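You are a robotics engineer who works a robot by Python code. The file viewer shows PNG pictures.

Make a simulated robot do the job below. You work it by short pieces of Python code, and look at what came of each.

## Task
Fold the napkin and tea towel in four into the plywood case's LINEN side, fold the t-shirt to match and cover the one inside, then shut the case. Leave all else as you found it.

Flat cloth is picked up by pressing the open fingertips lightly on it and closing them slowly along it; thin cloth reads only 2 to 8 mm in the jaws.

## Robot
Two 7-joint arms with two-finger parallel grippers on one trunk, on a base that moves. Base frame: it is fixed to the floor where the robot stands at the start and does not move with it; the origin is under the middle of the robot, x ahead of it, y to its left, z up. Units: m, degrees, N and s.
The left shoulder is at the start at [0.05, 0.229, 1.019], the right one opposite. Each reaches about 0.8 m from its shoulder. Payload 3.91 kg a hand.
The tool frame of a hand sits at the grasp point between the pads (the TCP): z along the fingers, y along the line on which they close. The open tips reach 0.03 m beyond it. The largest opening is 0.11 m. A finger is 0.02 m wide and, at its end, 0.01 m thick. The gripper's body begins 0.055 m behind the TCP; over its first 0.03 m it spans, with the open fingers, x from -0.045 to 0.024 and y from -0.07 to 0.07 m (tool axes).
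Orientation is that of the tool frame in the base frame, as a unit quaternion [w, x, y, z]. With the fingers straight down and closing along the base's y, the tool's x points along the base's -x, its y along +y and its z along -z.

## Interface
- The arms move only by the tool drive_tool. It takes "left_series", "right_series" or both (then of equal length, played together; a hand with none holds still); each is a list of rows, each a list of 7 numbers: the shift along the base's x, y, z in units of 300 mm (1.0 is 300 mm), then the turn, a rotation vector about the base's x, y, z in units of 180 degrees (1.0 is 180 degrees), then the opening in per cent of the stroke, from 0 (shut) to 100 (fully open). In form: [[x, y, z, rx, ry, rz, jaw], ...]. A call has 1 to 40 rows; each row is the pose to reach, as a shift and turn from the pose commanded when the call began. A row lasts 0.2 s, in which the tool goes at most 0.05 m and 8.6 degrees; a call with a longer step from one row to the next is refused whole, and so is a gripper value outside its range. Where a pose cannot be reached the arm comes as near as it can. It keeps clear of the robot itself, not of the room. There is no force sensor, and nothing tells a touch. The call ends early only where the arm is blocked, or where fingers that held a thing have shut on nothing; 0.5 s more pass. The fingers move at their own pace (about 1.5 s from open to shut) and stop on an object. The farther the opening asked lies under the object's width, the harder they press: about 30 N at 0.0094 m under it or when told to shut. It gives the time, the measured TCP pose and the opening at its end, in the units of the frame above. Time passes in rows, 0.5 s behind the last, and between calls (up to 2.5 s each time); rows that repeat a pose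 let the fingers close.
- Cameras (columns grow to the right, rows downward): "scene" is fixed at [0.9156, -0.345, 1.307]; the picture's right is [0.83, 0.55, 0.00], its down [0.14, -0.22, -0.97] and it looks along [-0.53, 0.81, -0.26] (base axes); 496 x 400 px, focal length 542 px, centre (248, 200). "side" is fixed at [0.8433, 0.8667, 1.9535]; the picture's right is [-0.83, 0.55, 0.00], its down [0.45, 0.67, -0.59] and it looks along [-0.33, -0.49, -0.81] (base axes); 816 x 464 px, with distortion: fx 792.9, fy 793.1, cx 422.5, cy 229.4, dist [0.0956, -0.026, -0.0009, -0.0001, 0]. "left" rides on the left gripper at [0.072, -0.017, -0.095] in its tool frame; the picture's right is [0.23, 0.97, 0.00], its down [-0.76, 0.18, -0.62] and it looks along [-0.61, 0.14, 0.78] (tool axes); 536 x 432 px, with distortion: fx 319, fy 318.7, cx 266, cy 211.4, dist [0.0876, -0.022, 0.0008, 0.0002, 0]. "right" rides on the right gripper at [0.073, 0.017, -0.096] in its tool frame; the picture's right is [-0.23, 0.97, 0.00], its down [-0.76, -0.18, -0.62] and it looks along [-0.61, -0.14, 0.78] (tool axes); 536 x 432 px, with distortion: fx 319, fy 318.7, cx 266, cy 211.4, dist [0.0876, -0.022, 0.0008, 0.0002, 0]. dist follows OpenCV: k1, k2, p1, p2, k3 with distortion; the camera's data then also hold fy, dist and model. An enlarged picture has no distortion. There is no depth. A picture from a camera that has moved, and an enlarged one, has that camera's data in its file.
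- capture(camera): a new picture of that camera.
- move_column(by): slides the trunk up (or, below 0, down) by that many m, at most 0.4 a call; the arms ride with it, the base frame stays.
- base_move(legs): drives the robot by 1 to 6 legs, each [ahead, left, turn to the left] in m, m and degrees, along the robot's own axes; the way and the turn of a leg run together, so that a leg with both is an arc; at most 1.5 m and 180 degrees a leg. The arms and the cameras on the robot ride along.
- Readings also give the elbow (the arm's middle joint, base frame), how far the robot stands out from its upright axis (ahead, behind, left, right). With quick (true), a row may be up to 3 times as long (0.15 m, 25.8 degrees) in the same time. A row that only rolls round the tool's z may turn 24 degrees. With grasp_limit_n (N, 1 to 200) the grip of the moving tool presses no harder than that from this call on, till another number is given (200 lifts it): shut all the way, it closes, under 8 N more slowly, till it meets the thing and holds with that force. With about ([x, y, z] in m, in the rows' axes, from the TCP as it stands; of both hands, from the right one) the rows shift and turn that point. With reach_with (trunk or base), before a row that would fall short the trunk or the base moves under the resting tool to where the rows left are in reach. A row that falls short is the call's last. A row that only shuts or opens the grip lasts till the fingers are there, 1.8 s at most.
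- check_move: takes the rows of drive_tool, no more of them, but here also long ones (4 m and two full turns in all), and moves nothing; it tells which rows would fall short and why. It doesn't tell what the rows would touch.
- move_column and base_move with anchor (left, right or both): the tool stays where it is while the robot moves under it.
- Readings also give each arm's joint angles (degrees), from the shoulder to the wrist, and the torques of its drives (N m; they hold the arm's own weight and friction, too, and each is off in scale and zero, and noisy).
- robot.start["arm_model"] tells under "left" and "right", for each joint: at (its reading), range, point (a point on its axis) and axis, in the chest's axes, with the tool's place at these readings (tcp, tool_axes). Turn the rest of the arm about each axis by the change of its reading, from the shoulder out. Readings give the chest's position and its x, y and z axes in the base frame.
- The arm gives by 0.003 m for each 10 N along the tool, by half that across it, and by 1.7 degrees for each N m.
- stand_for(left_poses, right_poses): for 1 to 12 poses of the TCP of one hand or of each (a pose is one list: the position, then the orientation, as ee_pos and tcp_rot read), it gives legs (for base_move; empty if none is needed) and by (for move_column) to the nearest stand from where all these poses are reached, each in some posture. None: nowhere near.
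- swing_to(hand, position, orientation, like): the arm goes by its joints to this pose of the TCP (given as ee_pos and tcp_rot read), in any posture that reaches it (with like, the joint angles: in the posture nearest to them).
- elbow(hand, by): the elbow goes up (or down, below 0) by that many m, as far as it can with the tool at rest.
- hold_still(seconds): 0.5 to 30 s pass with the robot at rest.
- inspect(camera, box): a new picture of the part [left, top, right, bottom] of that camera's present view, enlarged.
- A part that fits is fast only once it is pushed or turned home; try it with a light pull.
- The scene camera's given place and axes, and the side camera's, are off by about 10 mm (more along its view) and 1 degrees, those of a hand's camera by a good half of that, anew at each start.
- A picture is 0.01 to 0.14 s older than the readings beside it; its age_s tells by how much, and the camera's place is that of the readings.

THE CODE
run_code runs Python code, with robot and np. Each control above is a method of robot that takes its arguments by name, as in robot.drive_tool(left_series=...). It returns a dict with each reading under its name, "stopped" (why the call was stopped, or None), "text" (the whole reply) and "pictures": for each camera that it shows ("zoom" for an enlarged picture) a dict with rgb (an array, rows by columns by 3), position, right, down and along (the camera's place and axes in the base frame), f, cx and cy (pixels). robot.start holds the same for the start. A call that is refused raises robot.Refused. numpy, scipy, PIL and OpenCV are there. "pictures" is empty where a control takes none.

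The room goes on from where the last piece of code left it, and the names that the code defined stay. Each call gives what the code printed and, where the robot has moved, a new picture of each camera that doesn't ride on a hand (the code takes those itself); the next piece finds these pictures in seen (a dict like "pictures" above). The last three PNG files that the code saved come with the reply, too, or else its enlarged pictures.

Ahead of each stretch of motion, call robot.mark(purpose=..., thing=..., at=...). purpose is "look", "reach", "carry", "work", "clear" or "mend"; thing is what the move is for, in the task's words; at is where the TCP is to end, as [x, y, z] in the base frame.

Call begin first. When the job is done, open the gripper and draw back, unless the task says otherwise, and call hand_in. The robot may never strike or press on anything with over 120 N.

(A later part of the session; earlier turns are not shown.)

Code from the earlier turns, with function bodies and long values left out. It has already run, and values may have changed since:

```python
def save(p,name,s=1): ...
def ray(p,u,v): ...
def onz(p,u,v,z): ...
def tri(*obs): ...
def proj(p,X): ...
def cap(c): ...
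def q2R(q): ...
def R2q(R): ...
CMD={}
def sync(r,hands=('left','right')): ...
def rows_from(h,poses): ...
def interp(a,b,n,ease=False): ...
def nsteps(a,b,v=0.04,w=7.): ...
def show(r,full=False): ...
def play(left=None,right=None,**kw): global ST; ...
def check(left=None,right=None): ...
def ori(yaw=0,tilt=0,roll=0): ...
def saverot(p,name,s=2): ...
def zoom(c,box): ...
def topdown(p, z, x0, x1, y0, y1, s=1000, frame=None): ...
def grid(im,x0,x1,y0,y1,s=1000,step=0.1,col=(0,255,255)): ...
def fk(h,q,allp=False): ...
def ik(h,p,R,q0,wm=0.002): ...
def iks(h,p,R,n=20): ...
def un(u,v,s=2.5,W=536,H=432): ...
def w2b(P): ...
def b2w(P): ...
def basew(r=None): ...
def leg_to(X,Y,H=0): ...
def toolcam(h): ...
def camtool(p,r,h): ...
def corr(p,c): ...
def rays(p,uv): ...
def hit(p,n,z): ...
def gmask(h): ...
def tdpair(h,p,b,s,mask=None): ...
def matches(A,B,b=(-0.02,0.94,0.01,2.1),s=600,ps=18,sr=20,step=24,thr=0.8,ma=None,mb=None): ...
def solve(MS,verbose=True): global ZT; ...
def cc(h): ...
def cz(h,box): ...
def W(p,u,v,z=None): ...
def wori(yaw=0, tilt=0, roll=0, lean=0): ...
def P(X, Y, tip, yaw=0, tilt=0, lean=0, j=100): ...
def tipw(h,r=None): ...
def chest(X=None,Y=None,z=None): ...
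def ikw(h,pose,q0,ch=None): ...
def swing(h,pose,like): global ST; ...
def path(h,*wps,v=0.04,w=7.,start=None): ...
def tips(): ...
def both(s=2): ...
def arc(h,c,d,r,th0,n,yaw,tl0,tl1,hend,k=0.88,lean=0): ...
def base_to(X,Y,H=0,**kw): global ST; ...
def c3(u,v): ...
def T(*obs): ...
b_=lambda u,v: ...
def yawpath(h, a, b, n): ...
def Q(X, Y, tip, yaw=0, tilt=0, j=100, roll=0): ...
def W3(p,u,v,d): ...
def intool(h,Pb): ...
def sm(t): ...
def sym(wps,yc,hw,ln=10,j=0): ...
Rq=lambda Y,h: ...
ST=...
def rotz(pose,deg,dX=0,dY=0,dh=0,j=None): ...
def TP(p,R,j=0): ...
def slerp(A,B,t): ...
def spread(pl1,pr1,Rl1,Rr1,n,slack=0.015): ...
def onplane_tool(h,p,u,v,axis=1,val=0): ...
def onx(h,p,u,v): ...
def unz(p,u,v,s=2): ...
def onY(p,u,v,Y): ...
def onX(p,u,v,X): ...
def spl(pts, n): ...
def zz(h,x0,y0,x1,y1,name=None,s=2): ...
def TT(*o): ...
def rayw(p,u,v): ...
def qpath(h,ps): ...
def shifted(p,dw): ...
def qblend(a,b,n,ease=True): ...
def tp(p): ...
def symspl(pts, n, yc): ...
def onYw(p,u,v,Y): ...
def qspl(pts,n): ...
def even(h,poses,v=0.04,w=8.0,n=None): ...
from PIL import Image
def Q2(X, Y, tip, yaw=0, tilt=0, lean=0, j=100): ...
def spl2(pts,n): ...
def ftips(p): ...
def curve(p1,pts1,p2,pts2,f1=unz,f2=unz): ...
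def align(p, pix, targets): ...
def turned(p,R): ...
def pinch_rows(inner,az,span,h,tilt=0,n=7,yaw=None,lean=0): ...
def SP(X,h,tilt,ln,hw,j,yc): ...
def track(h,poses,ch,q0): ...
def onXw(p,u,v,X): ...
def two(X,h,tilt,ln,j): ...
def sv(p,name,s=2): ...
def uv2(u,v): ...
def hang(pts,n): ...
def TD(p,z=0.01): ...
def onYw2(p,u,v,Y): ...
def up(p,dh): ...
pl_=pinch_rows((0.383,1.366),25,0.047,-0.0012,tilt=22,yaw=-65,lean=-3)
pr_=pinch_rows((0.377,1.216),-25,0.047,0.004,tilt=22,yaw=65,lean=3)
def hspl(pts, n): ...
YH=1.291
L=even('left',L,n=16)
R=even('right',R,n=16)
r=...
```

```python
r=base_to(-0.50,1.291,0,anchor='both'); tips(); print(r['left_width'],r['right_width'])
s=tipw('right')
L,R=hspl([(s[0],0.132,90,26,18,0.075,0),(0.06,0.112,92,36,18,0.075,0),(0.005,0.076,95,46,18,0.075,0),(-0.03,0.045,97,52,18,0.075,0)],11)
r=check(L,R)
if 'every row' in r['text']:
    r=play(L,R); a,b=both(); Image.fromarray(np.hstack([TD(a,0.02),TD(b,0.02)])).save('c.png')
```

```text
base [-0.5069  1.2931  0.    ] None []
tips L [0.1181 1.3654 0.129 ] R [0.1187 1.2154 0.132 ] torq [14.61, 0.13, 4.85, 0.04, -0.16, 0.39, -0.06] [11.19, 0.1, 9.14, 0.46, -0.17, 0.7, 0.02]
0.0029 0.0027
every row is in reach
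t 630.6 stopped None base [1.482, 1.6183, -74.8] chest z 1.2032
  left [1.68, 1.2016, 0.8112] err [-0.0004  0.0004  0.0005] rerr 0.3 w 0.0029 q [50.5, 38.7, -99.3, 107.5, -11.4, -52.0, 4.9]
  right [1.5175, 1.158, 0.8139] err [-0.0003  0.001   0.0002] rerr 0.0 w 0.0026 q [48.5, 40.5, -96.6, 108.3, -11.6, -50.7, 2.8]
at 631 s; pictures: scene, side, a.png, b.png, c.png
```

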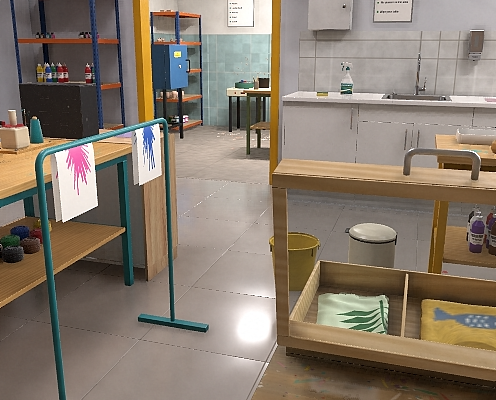

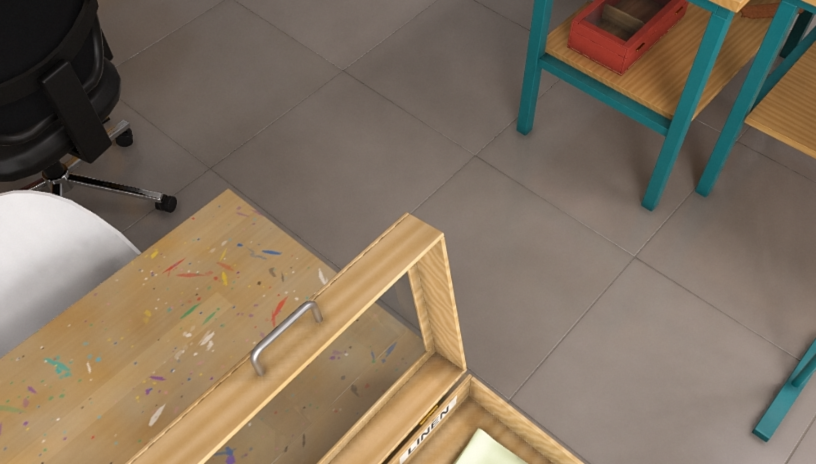

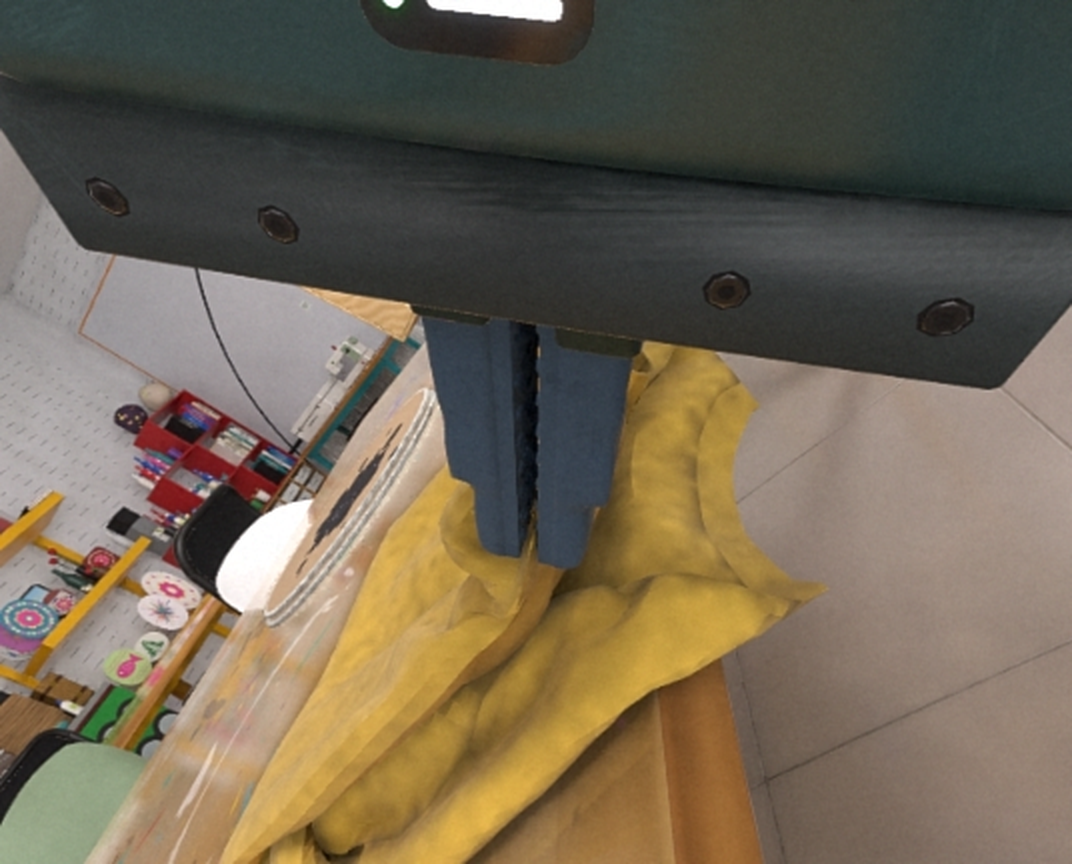

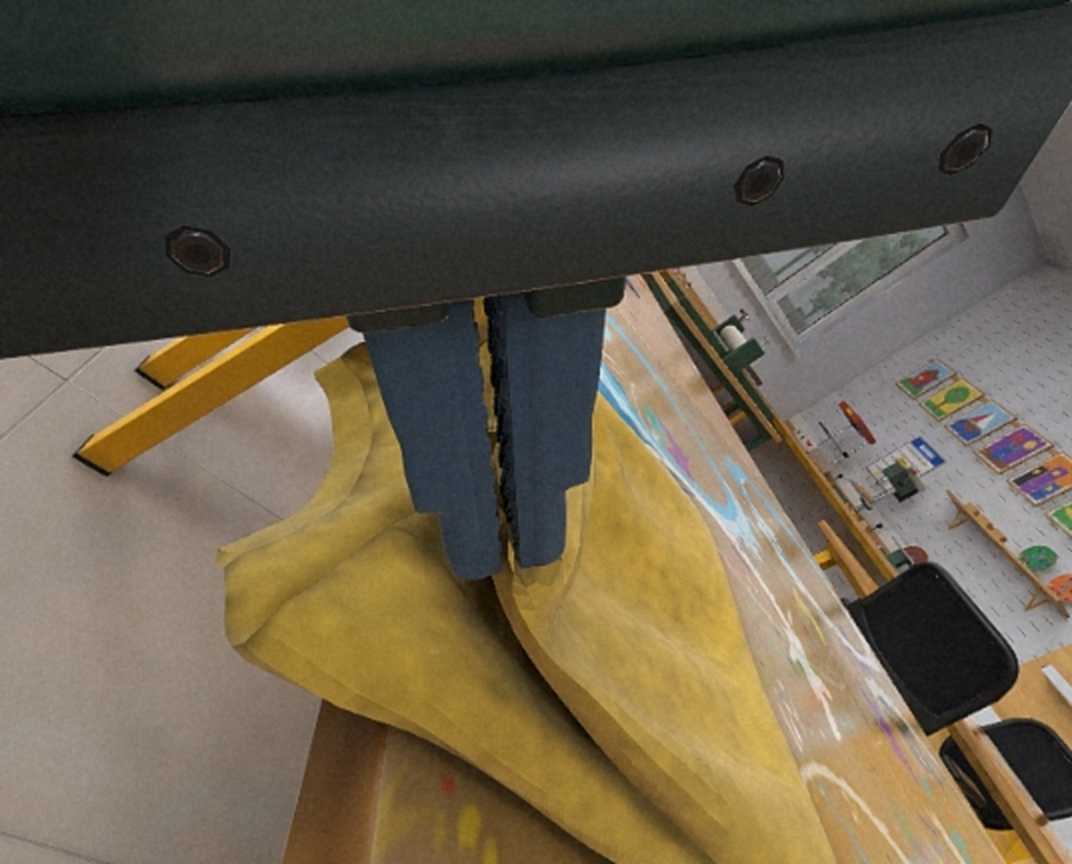

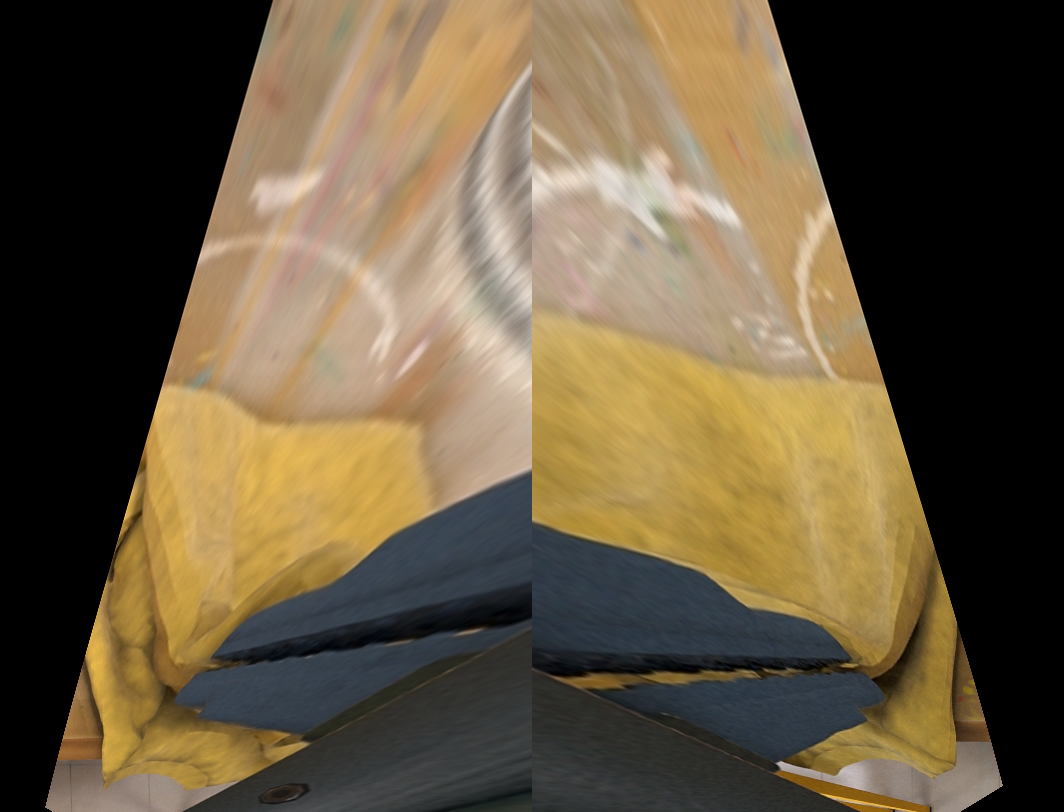

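```python
import inspect as _i
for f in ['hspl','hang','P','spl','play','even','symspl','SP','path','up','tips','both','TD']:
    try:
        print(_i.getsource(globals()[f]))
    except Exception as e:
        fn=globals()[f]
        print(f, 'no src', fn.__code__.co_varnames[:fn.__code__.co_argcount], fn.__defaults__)
print(tips())
a,b=both()
s=robot.capture(camera='side')
```

```text
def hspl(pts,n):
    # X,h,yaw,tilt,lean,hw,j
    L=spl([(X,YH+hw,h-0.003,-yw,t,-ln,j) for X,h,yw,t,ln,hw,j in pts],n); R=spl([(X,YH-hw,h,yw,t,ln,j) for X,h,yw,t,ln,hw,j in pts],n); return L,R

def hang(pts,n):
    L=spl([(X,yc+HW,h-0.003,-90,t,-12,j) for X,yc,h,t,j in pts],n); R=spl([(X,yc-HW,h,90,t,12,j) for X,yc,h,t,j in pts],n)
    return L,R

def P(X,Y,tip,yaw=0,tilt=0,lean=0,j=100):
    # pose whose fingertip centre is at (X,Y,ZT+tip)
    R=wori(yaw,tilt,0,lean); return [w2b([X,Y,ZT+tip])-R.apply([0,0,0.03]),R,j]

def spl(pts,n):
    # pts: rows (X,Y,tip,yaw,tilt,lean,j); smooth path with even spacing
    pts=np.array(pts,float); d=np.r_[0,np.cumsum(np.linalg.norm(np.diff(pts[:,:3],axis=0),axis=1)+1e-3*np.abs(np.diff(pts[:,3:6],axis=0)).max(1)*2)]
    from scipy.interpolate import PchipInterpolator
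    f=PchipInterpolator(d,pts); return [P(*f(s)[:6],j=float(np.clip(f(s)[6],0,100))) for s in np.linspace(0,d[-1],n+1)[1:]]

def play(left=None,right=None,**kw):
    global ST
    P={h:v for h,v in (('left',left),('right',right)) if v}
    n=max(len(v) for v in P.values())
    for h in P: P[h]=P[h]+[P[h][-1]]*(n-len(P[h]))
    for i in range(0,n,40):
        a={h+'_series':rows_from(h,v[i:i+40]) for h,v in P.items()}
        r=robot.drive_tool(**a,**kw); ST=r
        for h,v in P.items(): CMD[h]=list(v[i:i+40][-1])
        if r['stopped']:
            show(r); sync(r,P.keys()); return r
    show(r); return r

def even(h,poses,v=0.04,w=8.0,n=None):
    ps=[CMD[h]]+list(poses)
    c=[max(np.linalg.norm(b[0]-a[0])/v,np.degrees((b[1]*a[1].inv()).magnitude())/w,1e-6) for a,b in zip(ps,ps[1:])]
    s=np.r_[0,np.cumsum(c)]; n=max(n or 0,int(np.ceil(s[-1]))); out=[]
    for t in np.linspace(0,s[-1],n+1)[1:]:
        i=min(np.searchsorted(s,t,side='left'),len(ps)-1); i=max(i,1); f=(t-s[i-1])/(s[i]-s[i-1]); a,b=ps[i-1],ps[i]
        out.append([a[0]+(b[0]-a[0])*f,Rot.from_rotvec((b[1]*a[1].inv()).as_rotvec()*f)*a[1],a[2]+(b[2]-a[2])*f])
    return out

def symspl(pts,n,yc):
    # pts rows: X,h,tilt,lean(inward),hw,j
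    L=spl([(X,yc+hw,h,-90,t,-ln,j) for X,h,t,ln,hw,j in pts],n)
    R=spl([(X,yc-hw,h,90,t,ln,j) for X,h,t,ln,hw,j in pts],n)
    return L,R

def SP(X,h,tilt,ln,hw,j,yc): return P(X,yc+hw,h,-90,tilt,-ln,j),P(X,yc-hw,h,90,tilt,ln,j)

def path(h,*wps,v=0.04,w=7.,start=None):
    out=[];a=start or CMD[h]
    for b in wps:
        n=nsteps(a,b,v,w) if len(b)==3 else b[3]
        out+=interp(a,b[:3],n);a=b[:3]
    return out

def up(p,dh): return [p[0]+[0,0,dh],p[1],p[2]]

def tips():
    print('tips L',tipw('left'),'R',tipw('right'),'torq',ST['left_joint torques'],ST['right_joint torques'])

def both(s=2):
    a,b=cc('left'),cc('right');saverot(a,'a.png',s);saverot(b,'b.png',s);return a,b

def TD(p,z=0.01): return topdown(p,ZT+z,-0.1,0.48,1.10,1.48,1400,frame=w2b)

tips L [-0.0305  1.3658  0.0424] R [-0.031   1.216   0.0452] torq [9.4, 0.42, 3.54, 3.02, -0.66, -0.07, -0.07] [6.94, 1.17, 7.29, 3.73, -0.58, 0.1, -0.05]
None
at 631 s; pictures: a.png, b.png
```

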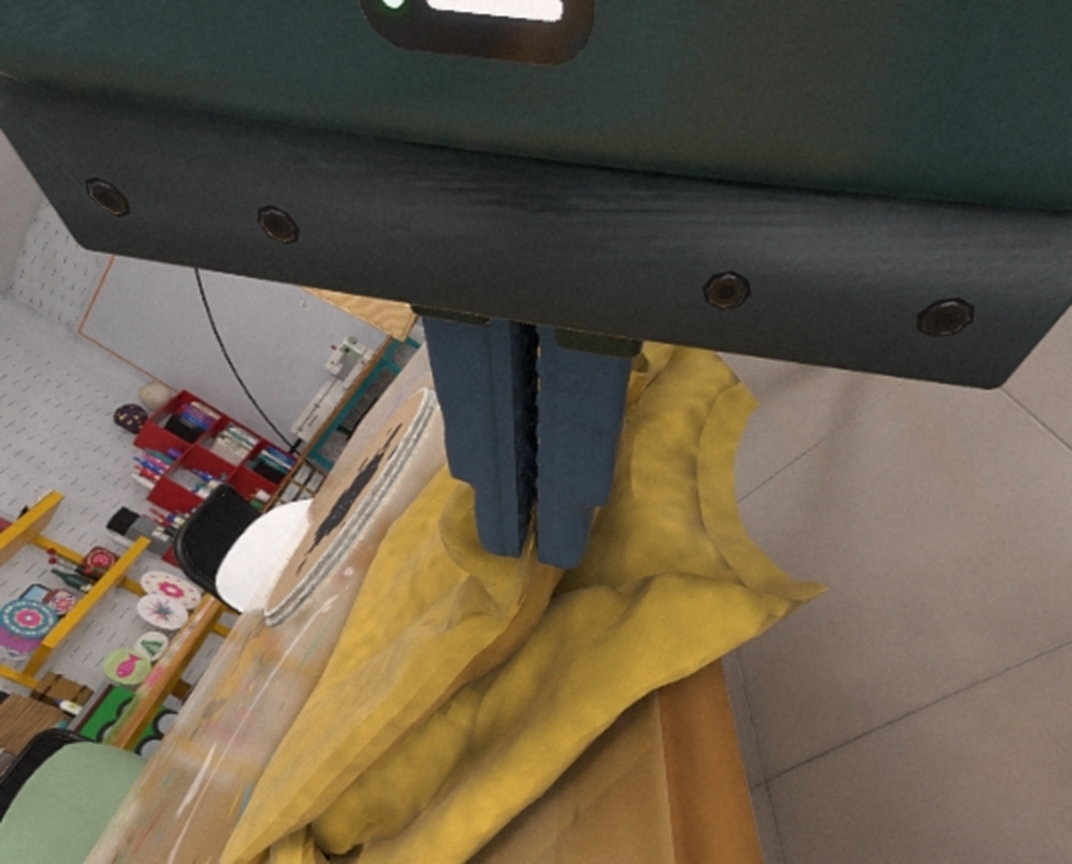

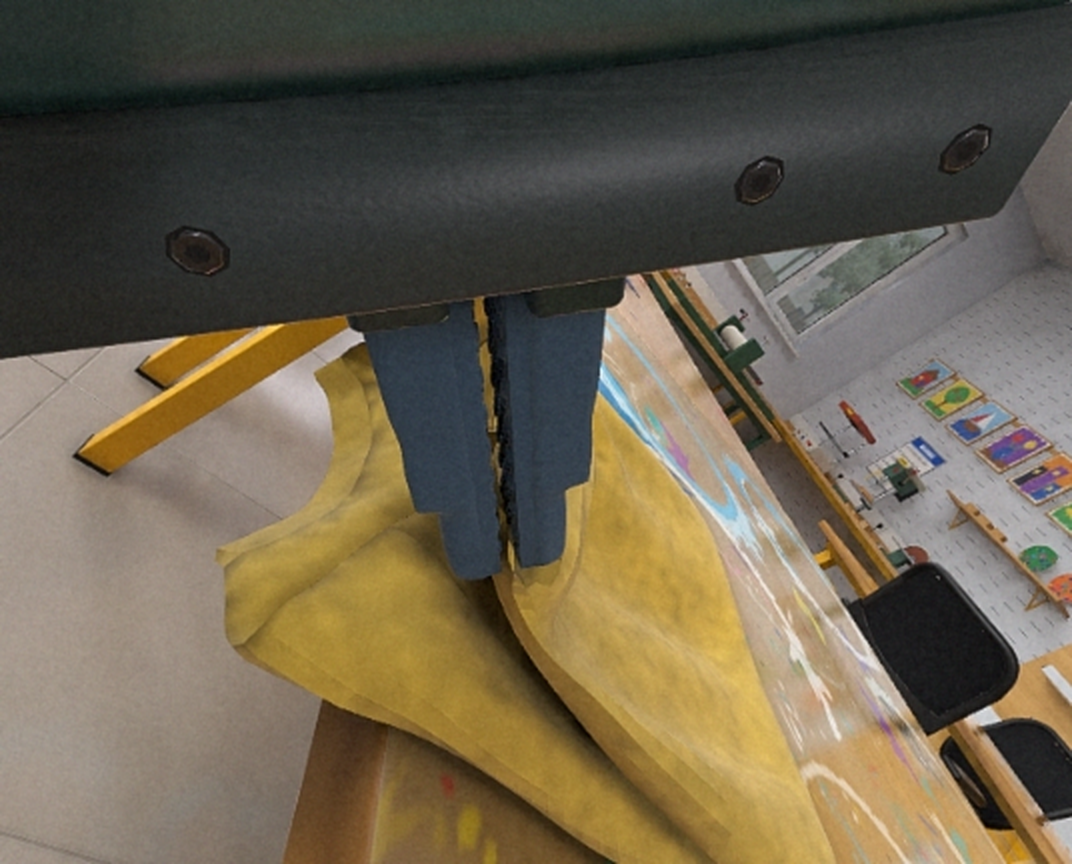

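```python
s=robot.capture(camera='side'); sc=robot.capture(camera='scene')
ps=s['pictures']['side']; psc=sc['pictures']['scene']
from PIL import Image
Image.fromarray(ps['rgb']).save('side.png'); Image.fromarray(psc['rgb']).save('scene.png')
```

```text
at 631 s; pictures: side.png, scene.png
```

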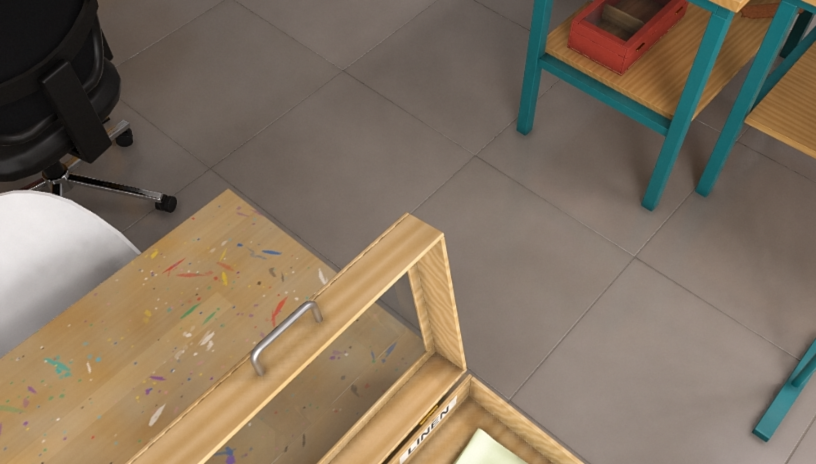

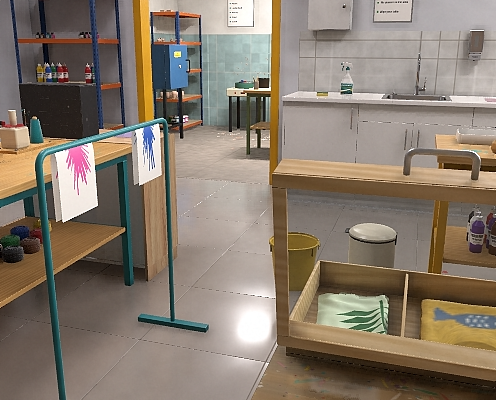

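```python
z1=zz('left',330,400,730,720,'a.png')
z2=zz('right',330,400,730,720,'b.png')
print(CMD['left'][2],CMD['right'][2], ST.get('left_opening'), [k for k in ST.keys()])
```

```text
0.0 0.0 None ['stopped', 'text', 'clock', 'left_ee_pos', 'left_tcp_rot', 'left_width', 'left_joint angles', 'left_joint torques', 'left_elbow', 'right_ee_pos', 'right_tcp_rot', 'right_width', 'right_joint angles', 'right_joint torques', 'right_elbow', "left joints allow a turn about the tool's z of", "right joints allow a turn about the tool's z of", 'trunk travel left (down, up)', 'robot x, y, heading', 'stands out', 'chest position', 'chest axes', 'pictures']
at 631 s; pictures: a.png, b.png
```

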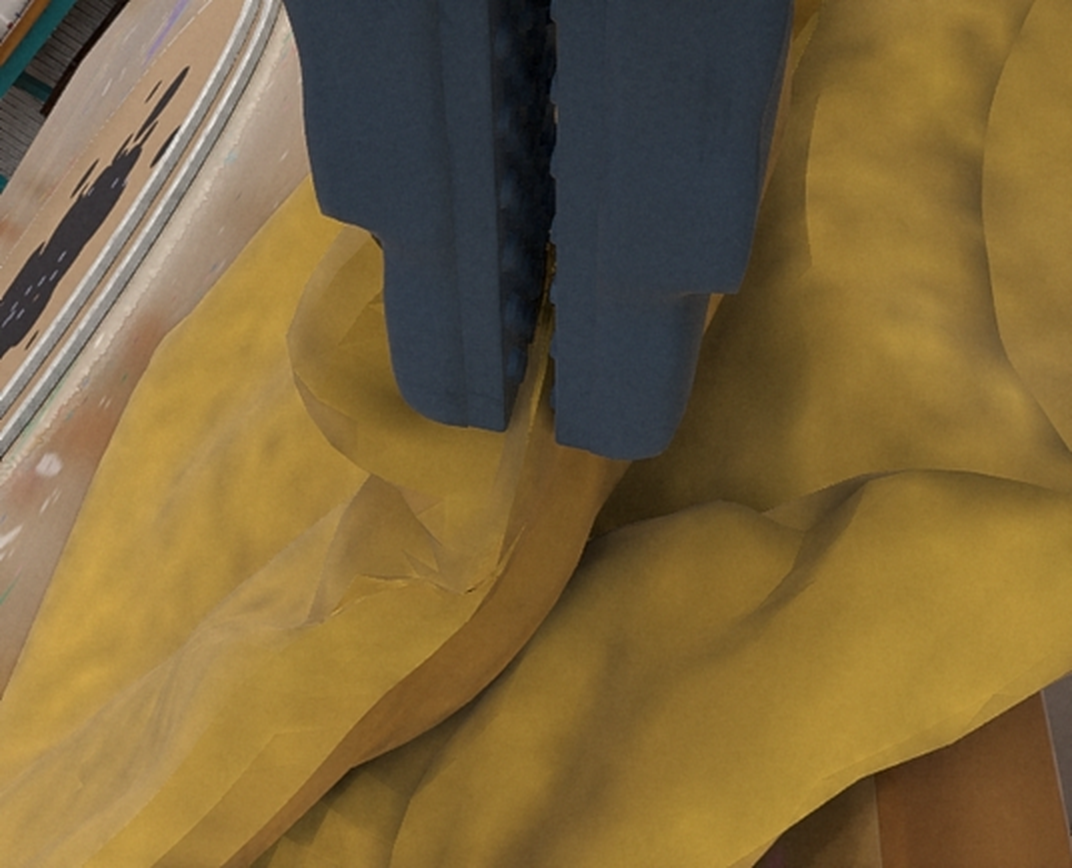

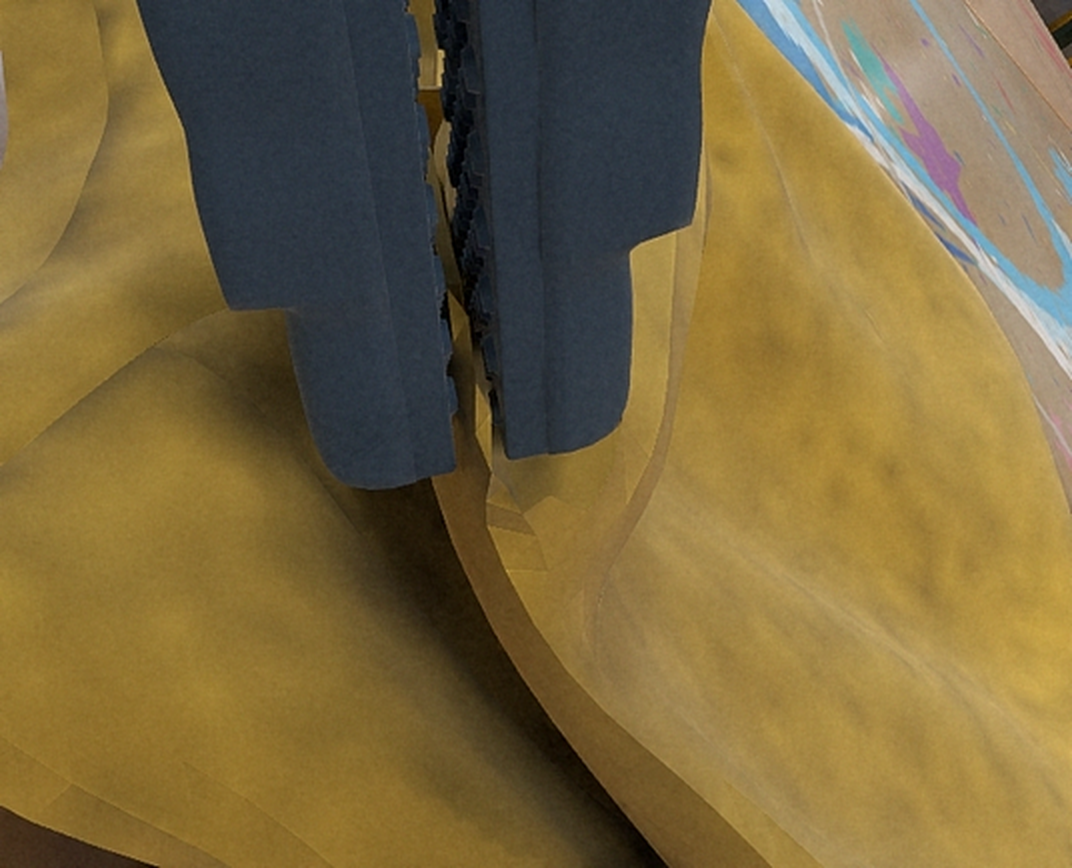

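```python
L1,R1=hspl([(-0.03,0.045,97,52,18,0.075,0),(-0.041,0.034,96,55,17,0.075,0),(-0.047,0.021,95,58,16,0.075,0)],4)
L2,R2=hspl([(-0.047,0.021,95,58,16,0.075,0),(-0.049,0.022,95,59,16,0.075,16),(-0.065,0.026,94,63,15,0.075,24),(-0.097,0.028,92,72,13,0.074,34)],7)
c=check(L1+L2,R1+R2); print(c['text'][:300])
robot.mark(purpose='work',thing='t-shirt',at=list(map(float,L1[-1][0])))
r=play(L1,R1); tips()
a,b=both()
```

```text
every row is in reach
every row is in reach
t 632.0 stopped None base [1.482, 1.6183, -74.8] chest z 1.2031
  left [1.674, 1.2195, 0.7847] err [-0.0005  0.0002  0.0003] rerr 0.2 w 0.0029 q [42.2, 36.7, -98.5, 104.2, -26.8, -55.8, 12.2]
  right [1.5137, 1.1763, 0.7873] err [-0.      0.0007 -0.0001] rerr 0.1 w 0.0026 q [40.3, 38.3, -95.7, 105.0, -27.0, -54.3, 10.1]
tips L [-0.0474  1.3656  0.0183] R [-0.0477  1.2161  0.0208] torq [8.19, 1.08, 3.01, 3.81, -0.69, -0.08, -0.05] [6.17, 1.98, 6.51, 4.11, -0.65, -0.02, -0.04]
at 632 s; pictures: scene, side, a.png, b.png
```

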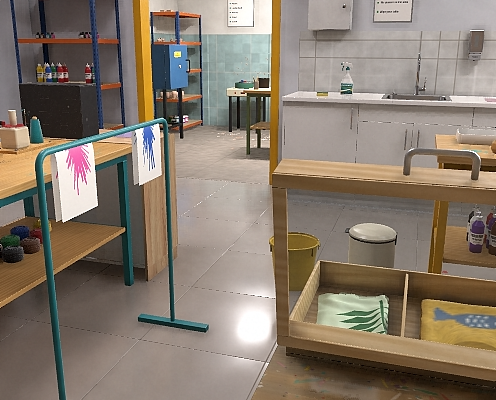

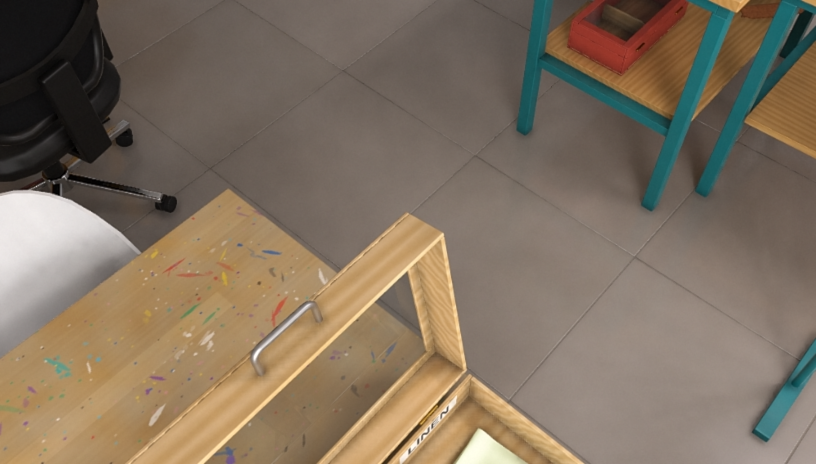

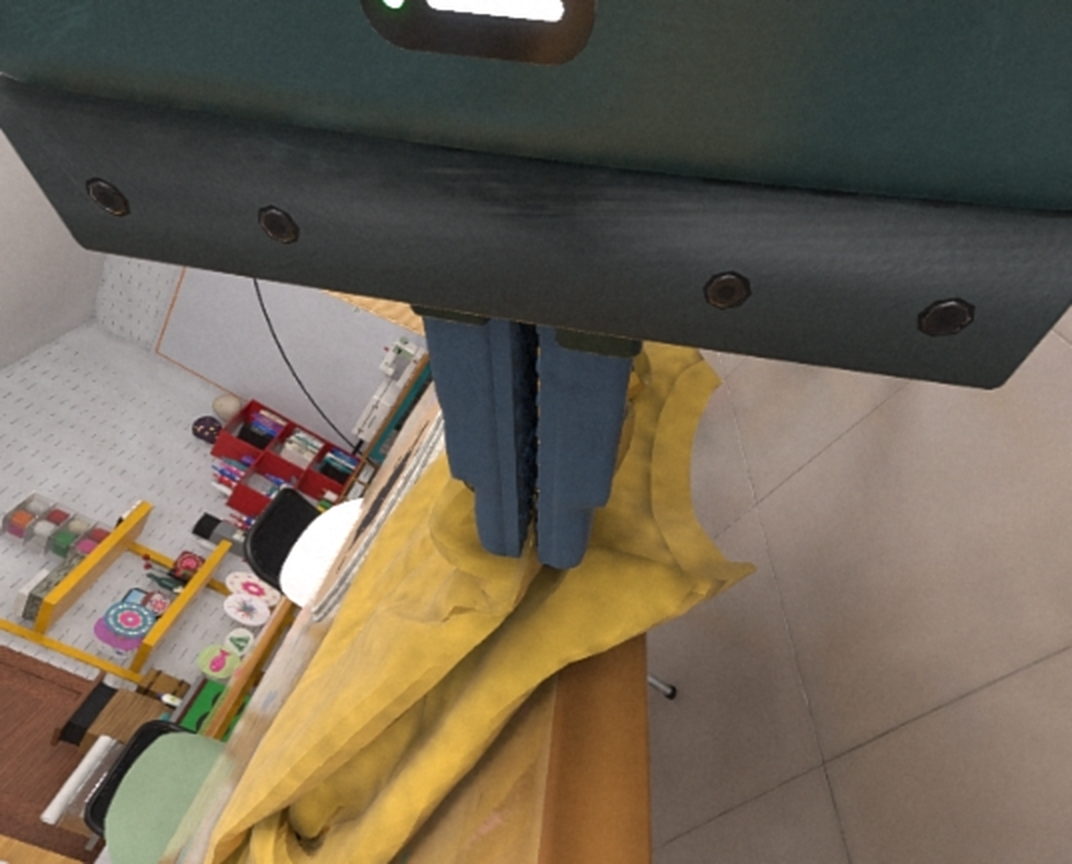

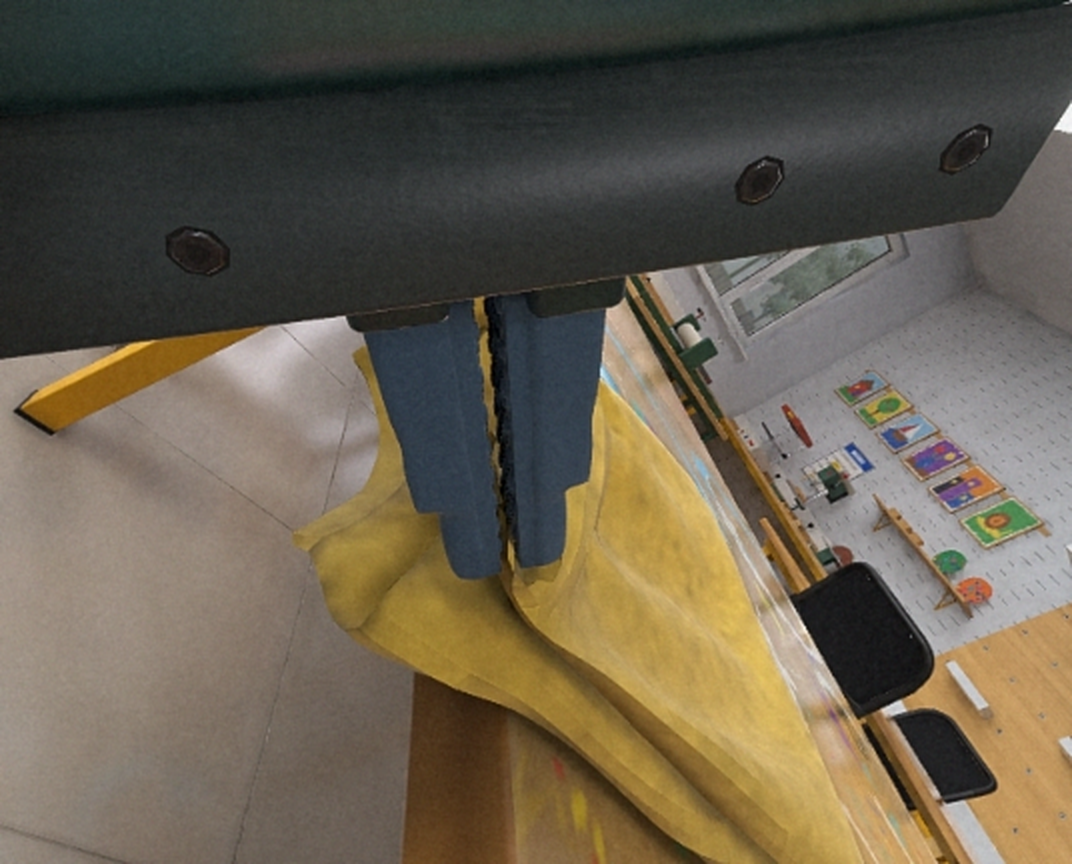

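```python
robot.mark(purpose='clear',thing='t-shirt',at=list(map(float,L2[-1][0])))
L2b,R2b=hspl([(-0.047,0.021,95,58,16,0.075,16),(-0.065,0.025,94,63,15,0.075,24),(-0.097,0.028,92,72,13,0.074,34)],6)
L0=[[CMD['left'][0],CMD['left'][1],16]]; R0=[[CMD['right'][0],CMD['right'][1],16]]
r=play(L0+L2b,R0+R2b); tips()
a,b=both()
```

```text
t 634.4 stopped None base [1.482, 1.6183, -74.8] chest z 1.2023
  left [1.6573, 1.2709, 0.7855] err [-0.0007  0.0008  0.0003] rerr 0.3 w 0.0379 q [32.4, 34.6, -101.4, 104.1, -51.2, -69.9, 21.0]
  right [1.5021, 1.228, 0.7885] err [-0.0001  0.0003  0.0003] rerr 0.1 w 0.0376 q [29.1, 36.5, -96.8, 105.3, -52.4, -67.2, 18.8]
tips L [-0.098   1.3644  0.0254] R [-0.0973  1.2169  0.0283] torq [6.12, 1.01, 2.17, 3.94, -0.79, -0.28, -0.01] [4.4, 1.27, 4.83, 4.75, -0.79, -0.31, -0.02]
at 634 s; pictures: scene, side, a.png, b.png
```

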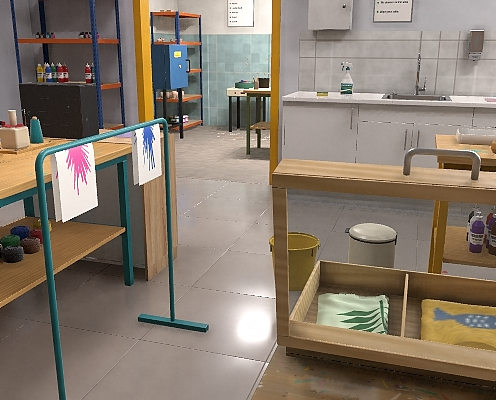

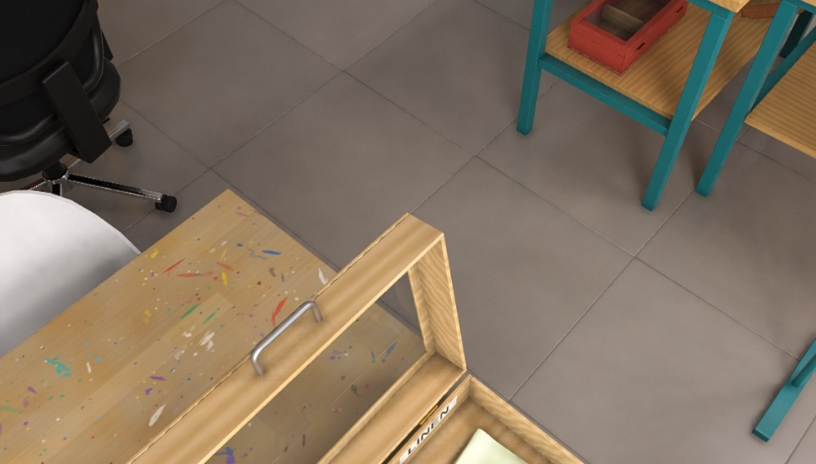

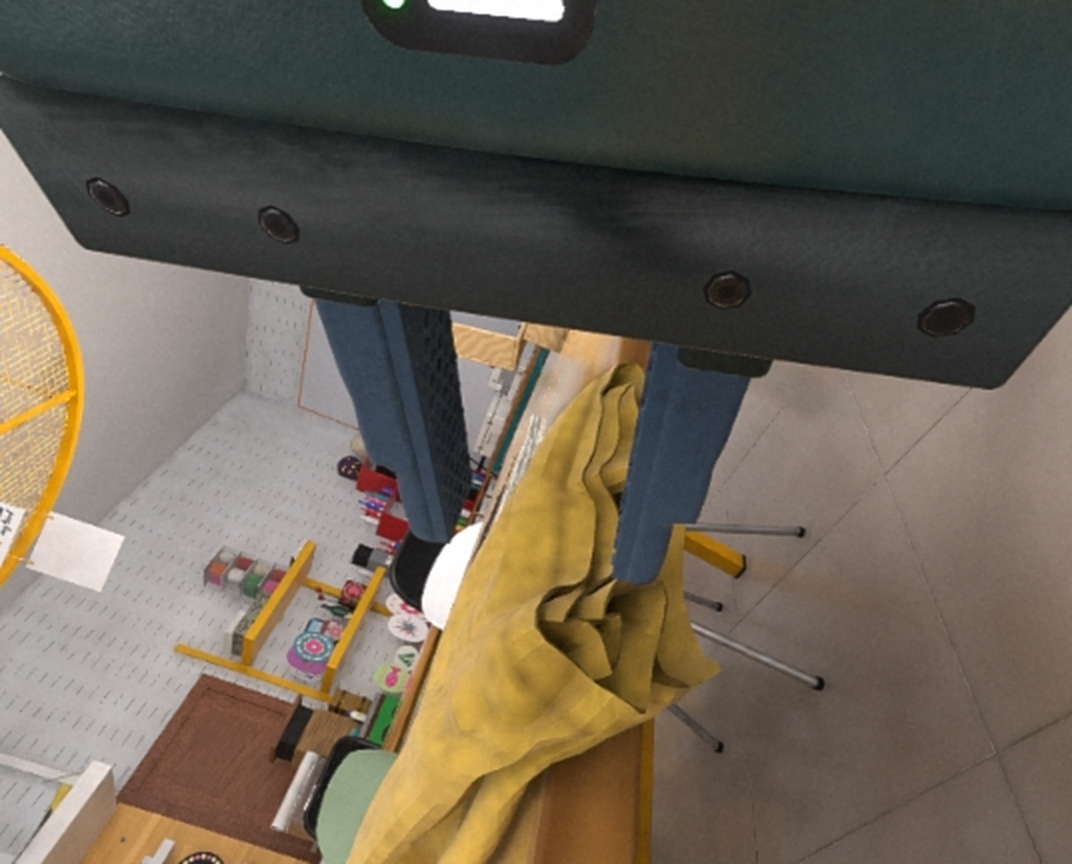

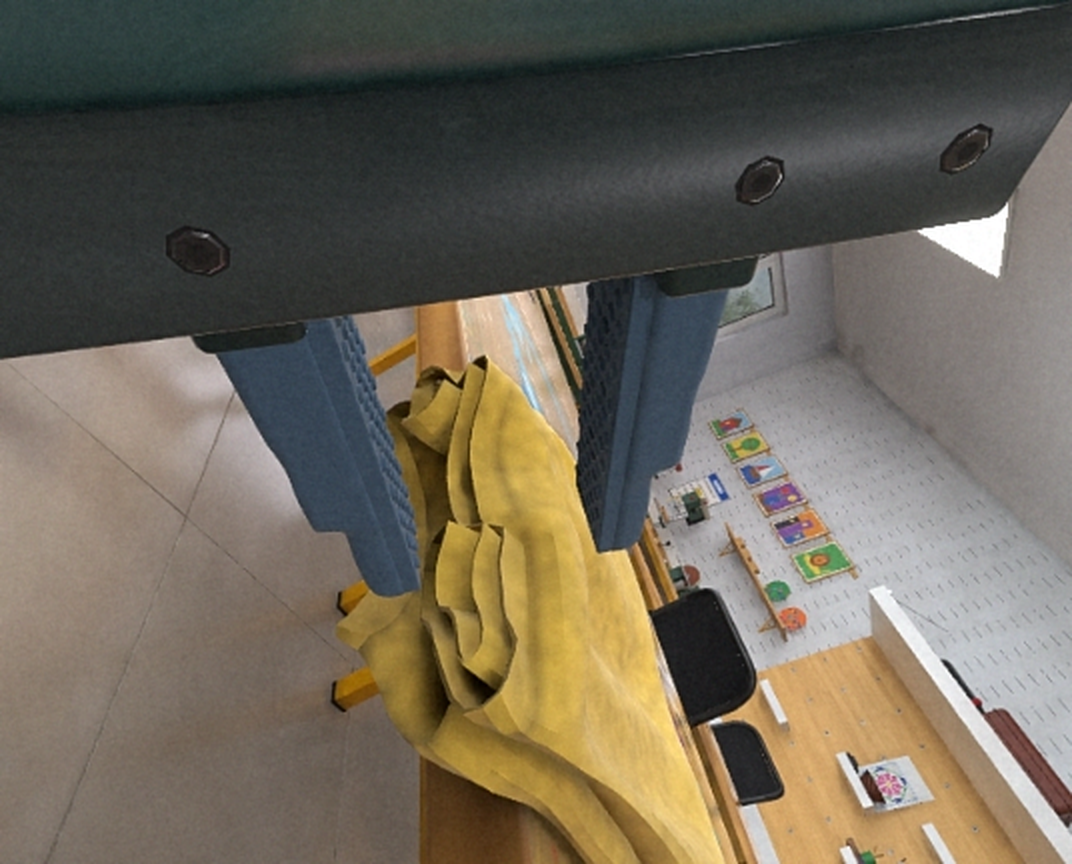

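```python
z1=zz('left',380,340,830,790,'a.png')
z2=zz('right',290,340,740,790,'b.png')
print(z1['rgb'].shape)
A1,B1=a,b
```

```text
(434, 536, 3)
at 634 s; pictures: a.png, b.png
```

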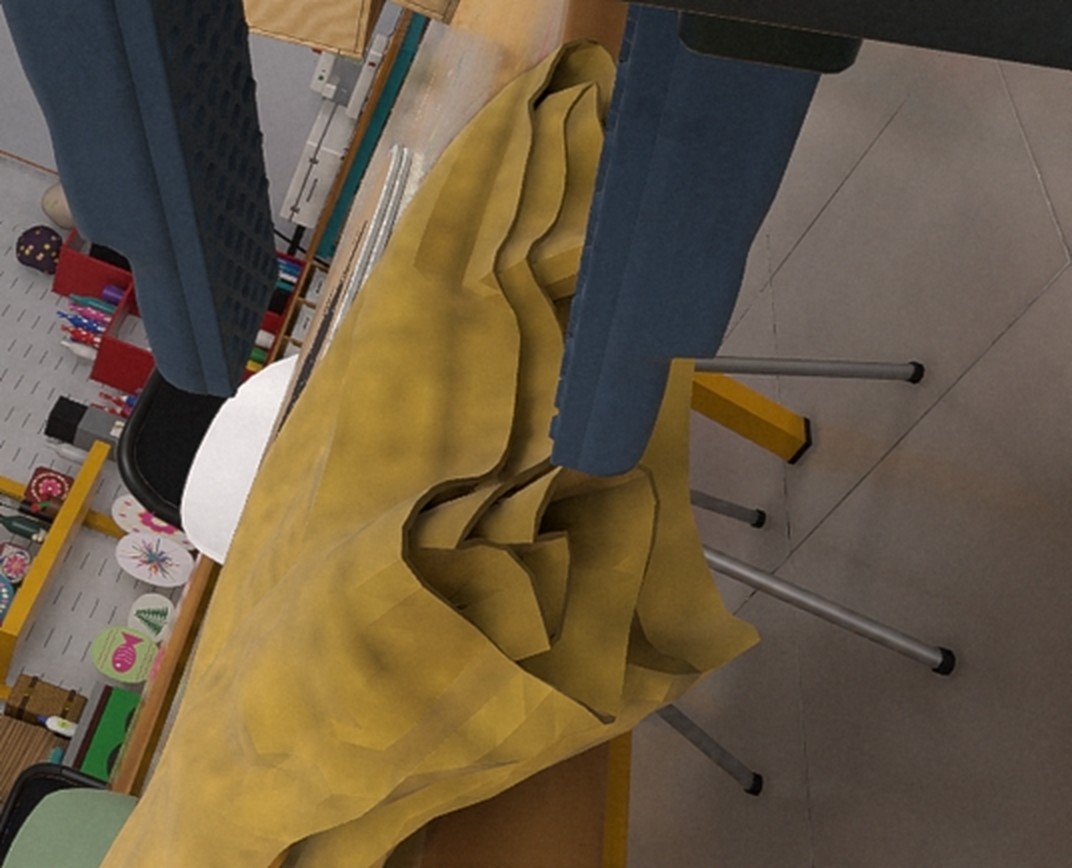

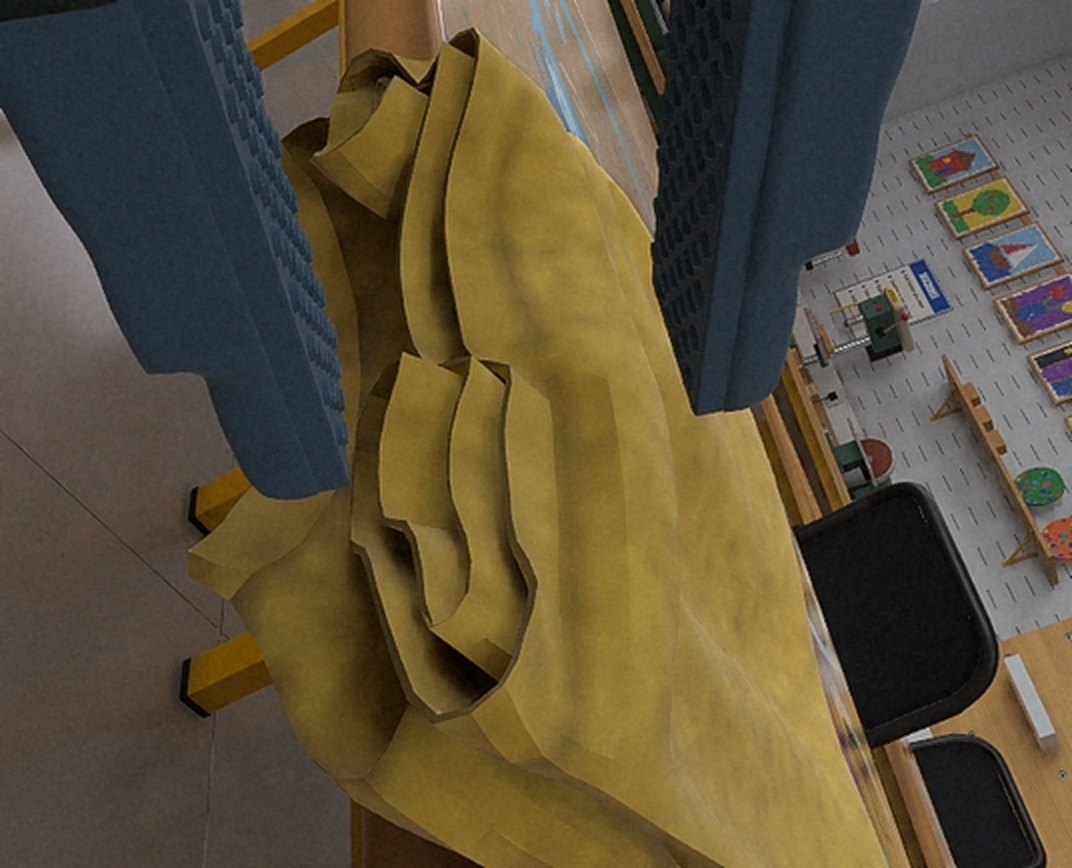

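```python
for nm,p,q in [('R outer loop',(582,42),(440,718)),('R inner loop',(595,87),(435,625)),('kink',(497,275),(508,368)),('L hump',(405,550),(478,32)),('L outer loop',(610,720),(345,80)),('L neck tip',(760,635),(290,135)),('L flap corner',(556,468),(388,218)),('L inner',(550,652),(393,76))]:
    print(nm,TT((z1,*p),(z2,*q)))
for p in [(190,550),(230,597),(360,778),(440,718)]:
    print(p,[onXw(z2,*unz(z2,*p),X) for X in (-0.07,-0.06,-0.05)])
for p in [(760,635),(700,675),(610,720),(405,550)]:
    print(p,[onXw(z1,*unz(z1,*p),X) for X in (-0.07,-0.06,-0.05)])
print(b2w(z1['position']),b2w(z2['position']))
```

```text
R outer loop (array([-0.0568,  1.2029, -0.0018]), np.float64(0.002))
R inner loop (array([-0.0549,  1.2184, -0.0047]), np.float64(0.0045))
kink (array([-0.0389,  1.2763,  0.0068]), np.float64(0.0055))
L hump (array([-0.0567,  1.3617,  0.0177]), np.float64(0.0065))
L outer loop (array([-0.0529,  1.3745, -0.0177]), np.float64(0.0068))
L neck tip (array([-0.0583,  1.357 , -0.0342]), np.float64(0.011))
L flap corner (array([-0.0448,  1.3255, -0.0105]), np.float64(0.0043))
L inner (array([-0.0529,  1.3674, -0.0066]), np.float64(0.0077))
(190, 550) [array([-0.07  ,  1.2333, -0.03  ]), array([-0.06  ,  1.2426, -0.0368]), array([-0.05  ,  1.2518, -0.0436])]
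(230, 597) [array([-0.07  ,  1.2226, -0.023 ]), array([-0.06  ,  1.231 , -0.0293]), array([-0.05  ,  1.2394, -0.0356])]
(360, 778) [array([-0.07  ,  1.1907, -0.0047]), array([-0.06  ,  1.1966, -0.0096]), array([-0.05  ,  1.2026, -0.0144])]
(440, 718) [array([-0.07  ,  1.1943,  0.0057]), array([-0.06  ,  1.2005,  0.0017]), array([-0.05  ,  1.2067, -0.0023])]
(760, 635) [array([-0.07  ,  1.3619, -0.04  ]), array([-0.06  ,  1.3541, -0.046 ]), array([-0.05  ,  1.3463, -0.0519])]
(700, 675) [array([-0.07  ,  1.372 , -0.0305]), array([-0.06  ,  1.3649, -0.0358]), array([-0.05  ,  1.3578, -0.041 ])]
(610, 720) [array([-0.07  ,  1.3834, -0.0177]), array([-0.06  ,  1.3771, -0.022 ]), array([-0.05  ,  1.3708, -0.0264])]
(405, 550) [array([-0.07  ,  1.3702,  0.0139]), array([-0.06  ,  1.363 ,  0.0118]), array([-0.05  ,  1.3558,  0.0097])]
[-0.2119  1.4726  0.7954] [-0.1977  1.1149  0.8082]
at 634 s; pictures: none, as the robot has not moved
```

```python
YH=1.2885
def hs2(pts,n): return hspl(pts,n)
# start from the present commanded pose (about Y=1.291)
Lp=spl([(-0.097,1.365,0.025,-92,72,-13,34),(-0.098,1.365,0.004,-91,79,-12,70),(-0.088,1.364,-0.011,-90,83,-12,90),(-0.06,1.3605,-0.011,-90,85,-12,90),(-0.028,1.356,-0.011,-90,86,-12,90)],10)
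Rp=spl([(-0.097,1.217,0.028,92,72,13,34),(-0.098,1.215,0.007,91,79,12,70),(-0.088,1.214,-0.008,90,83,12,90),(-0.06,1.217,-0.008,90,85,12,90),(-0.028,1.221,-0.008,90,86,12,90)],10)
for p in Lp: print(ftips(p),round(p[2]))
c=check(Lp,Rp); print(c['text'][:600])
```

```text
[array([-0.0896,  1.3641,  0.0478]), array([-0.1058,  1.3659, -0.0133])] 48
[array([-0.0896,  1.3641,  0.0474]), array([-0.1063,  1.3659, -0.0282])] 61
[array([-0.0897,  1.3643,  0.0463]), array([-0.1058,  1.3657, -0.0426])] 73
[array([-0.0859,  1.3643,  0.044 ]), array([-0.1007,  1.3648, -0.0589])] 85
[array([-0.08  ,  1.3638,  0.0431]), array([-0.0928,  1.3638, -0.0651])] 90
[array([-0.0706,  1.3626,  0.0432]), array([-0.0816,  1.3626, -0.0652])] 90
[array([-0.0588,  1.361 ,  0.0433]), array([-0.0686,  1.361 , -0.0653])] 90
[array([-0.0476,  1.3594,  0.0433]), array([-0.0564,  1.3594, -0.0653])] 90
[array([-0.0361,  1.3578,  0.0433]), array([-0.0442,  1.3578, -0.0653])] 90
[array([-0.0242,  1.356 ,  0.0434]), array([-0.0318,  1.356 , -0.0654])] 90
every row is in reach
every row is in reach
at 634 s; pictures: scene, side
```

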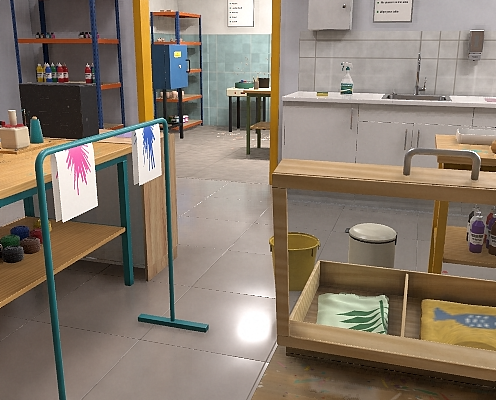

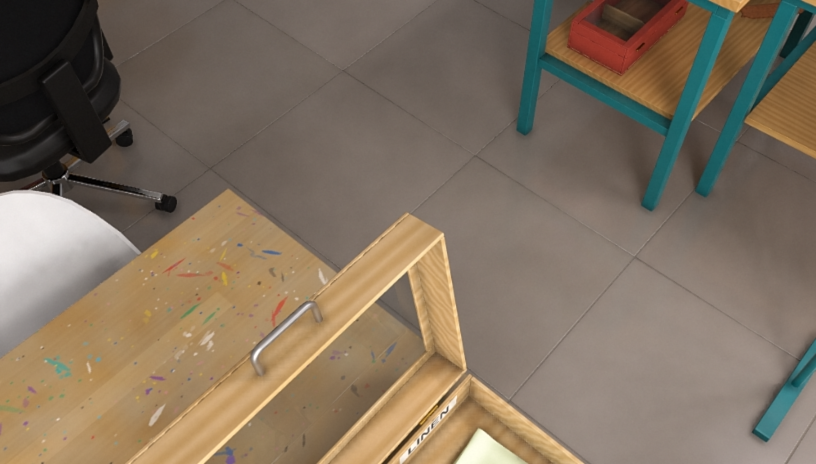

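```python
robot.mark(purpose='reach',thing='t-shirt',at=list(map(float,Lp[-1][0])))
r=play(Lp,Rp); tips()
a,b=both()
```

```text
t 636.8 stopped None base [1.482, 1.6183, -74.8] chest z 1.2018
  left [1.6667, 1.2027, 0.7424] err [0.0001 0.0003 0.0002] rerr 0.2 w 0.0993 q [32.4, 22.2, -101.2, 74.7, -66.0, -68.8, 40.0]
  right [1.5241, 1.1641, 0.7452] err [-0.0001  0.0003 -0.    ] rerr 0.2 w 0.0989 q [29.8, 24.8, -96.6, 76.4, -69.4, -65.7, 39.1]
tips L [-0.0282  1.3562 -0.0109] R [-0.0284  1.221  -0.0081] torq [7.35, -0.18, 2.31, 3.21, -0.68, -0.6, -0.03] [5.89, 0.92, 4.79, 3.62, -0.64, -0.83, -0.01]
at 637 s; pictures: scene, side, a.png, b.png
```

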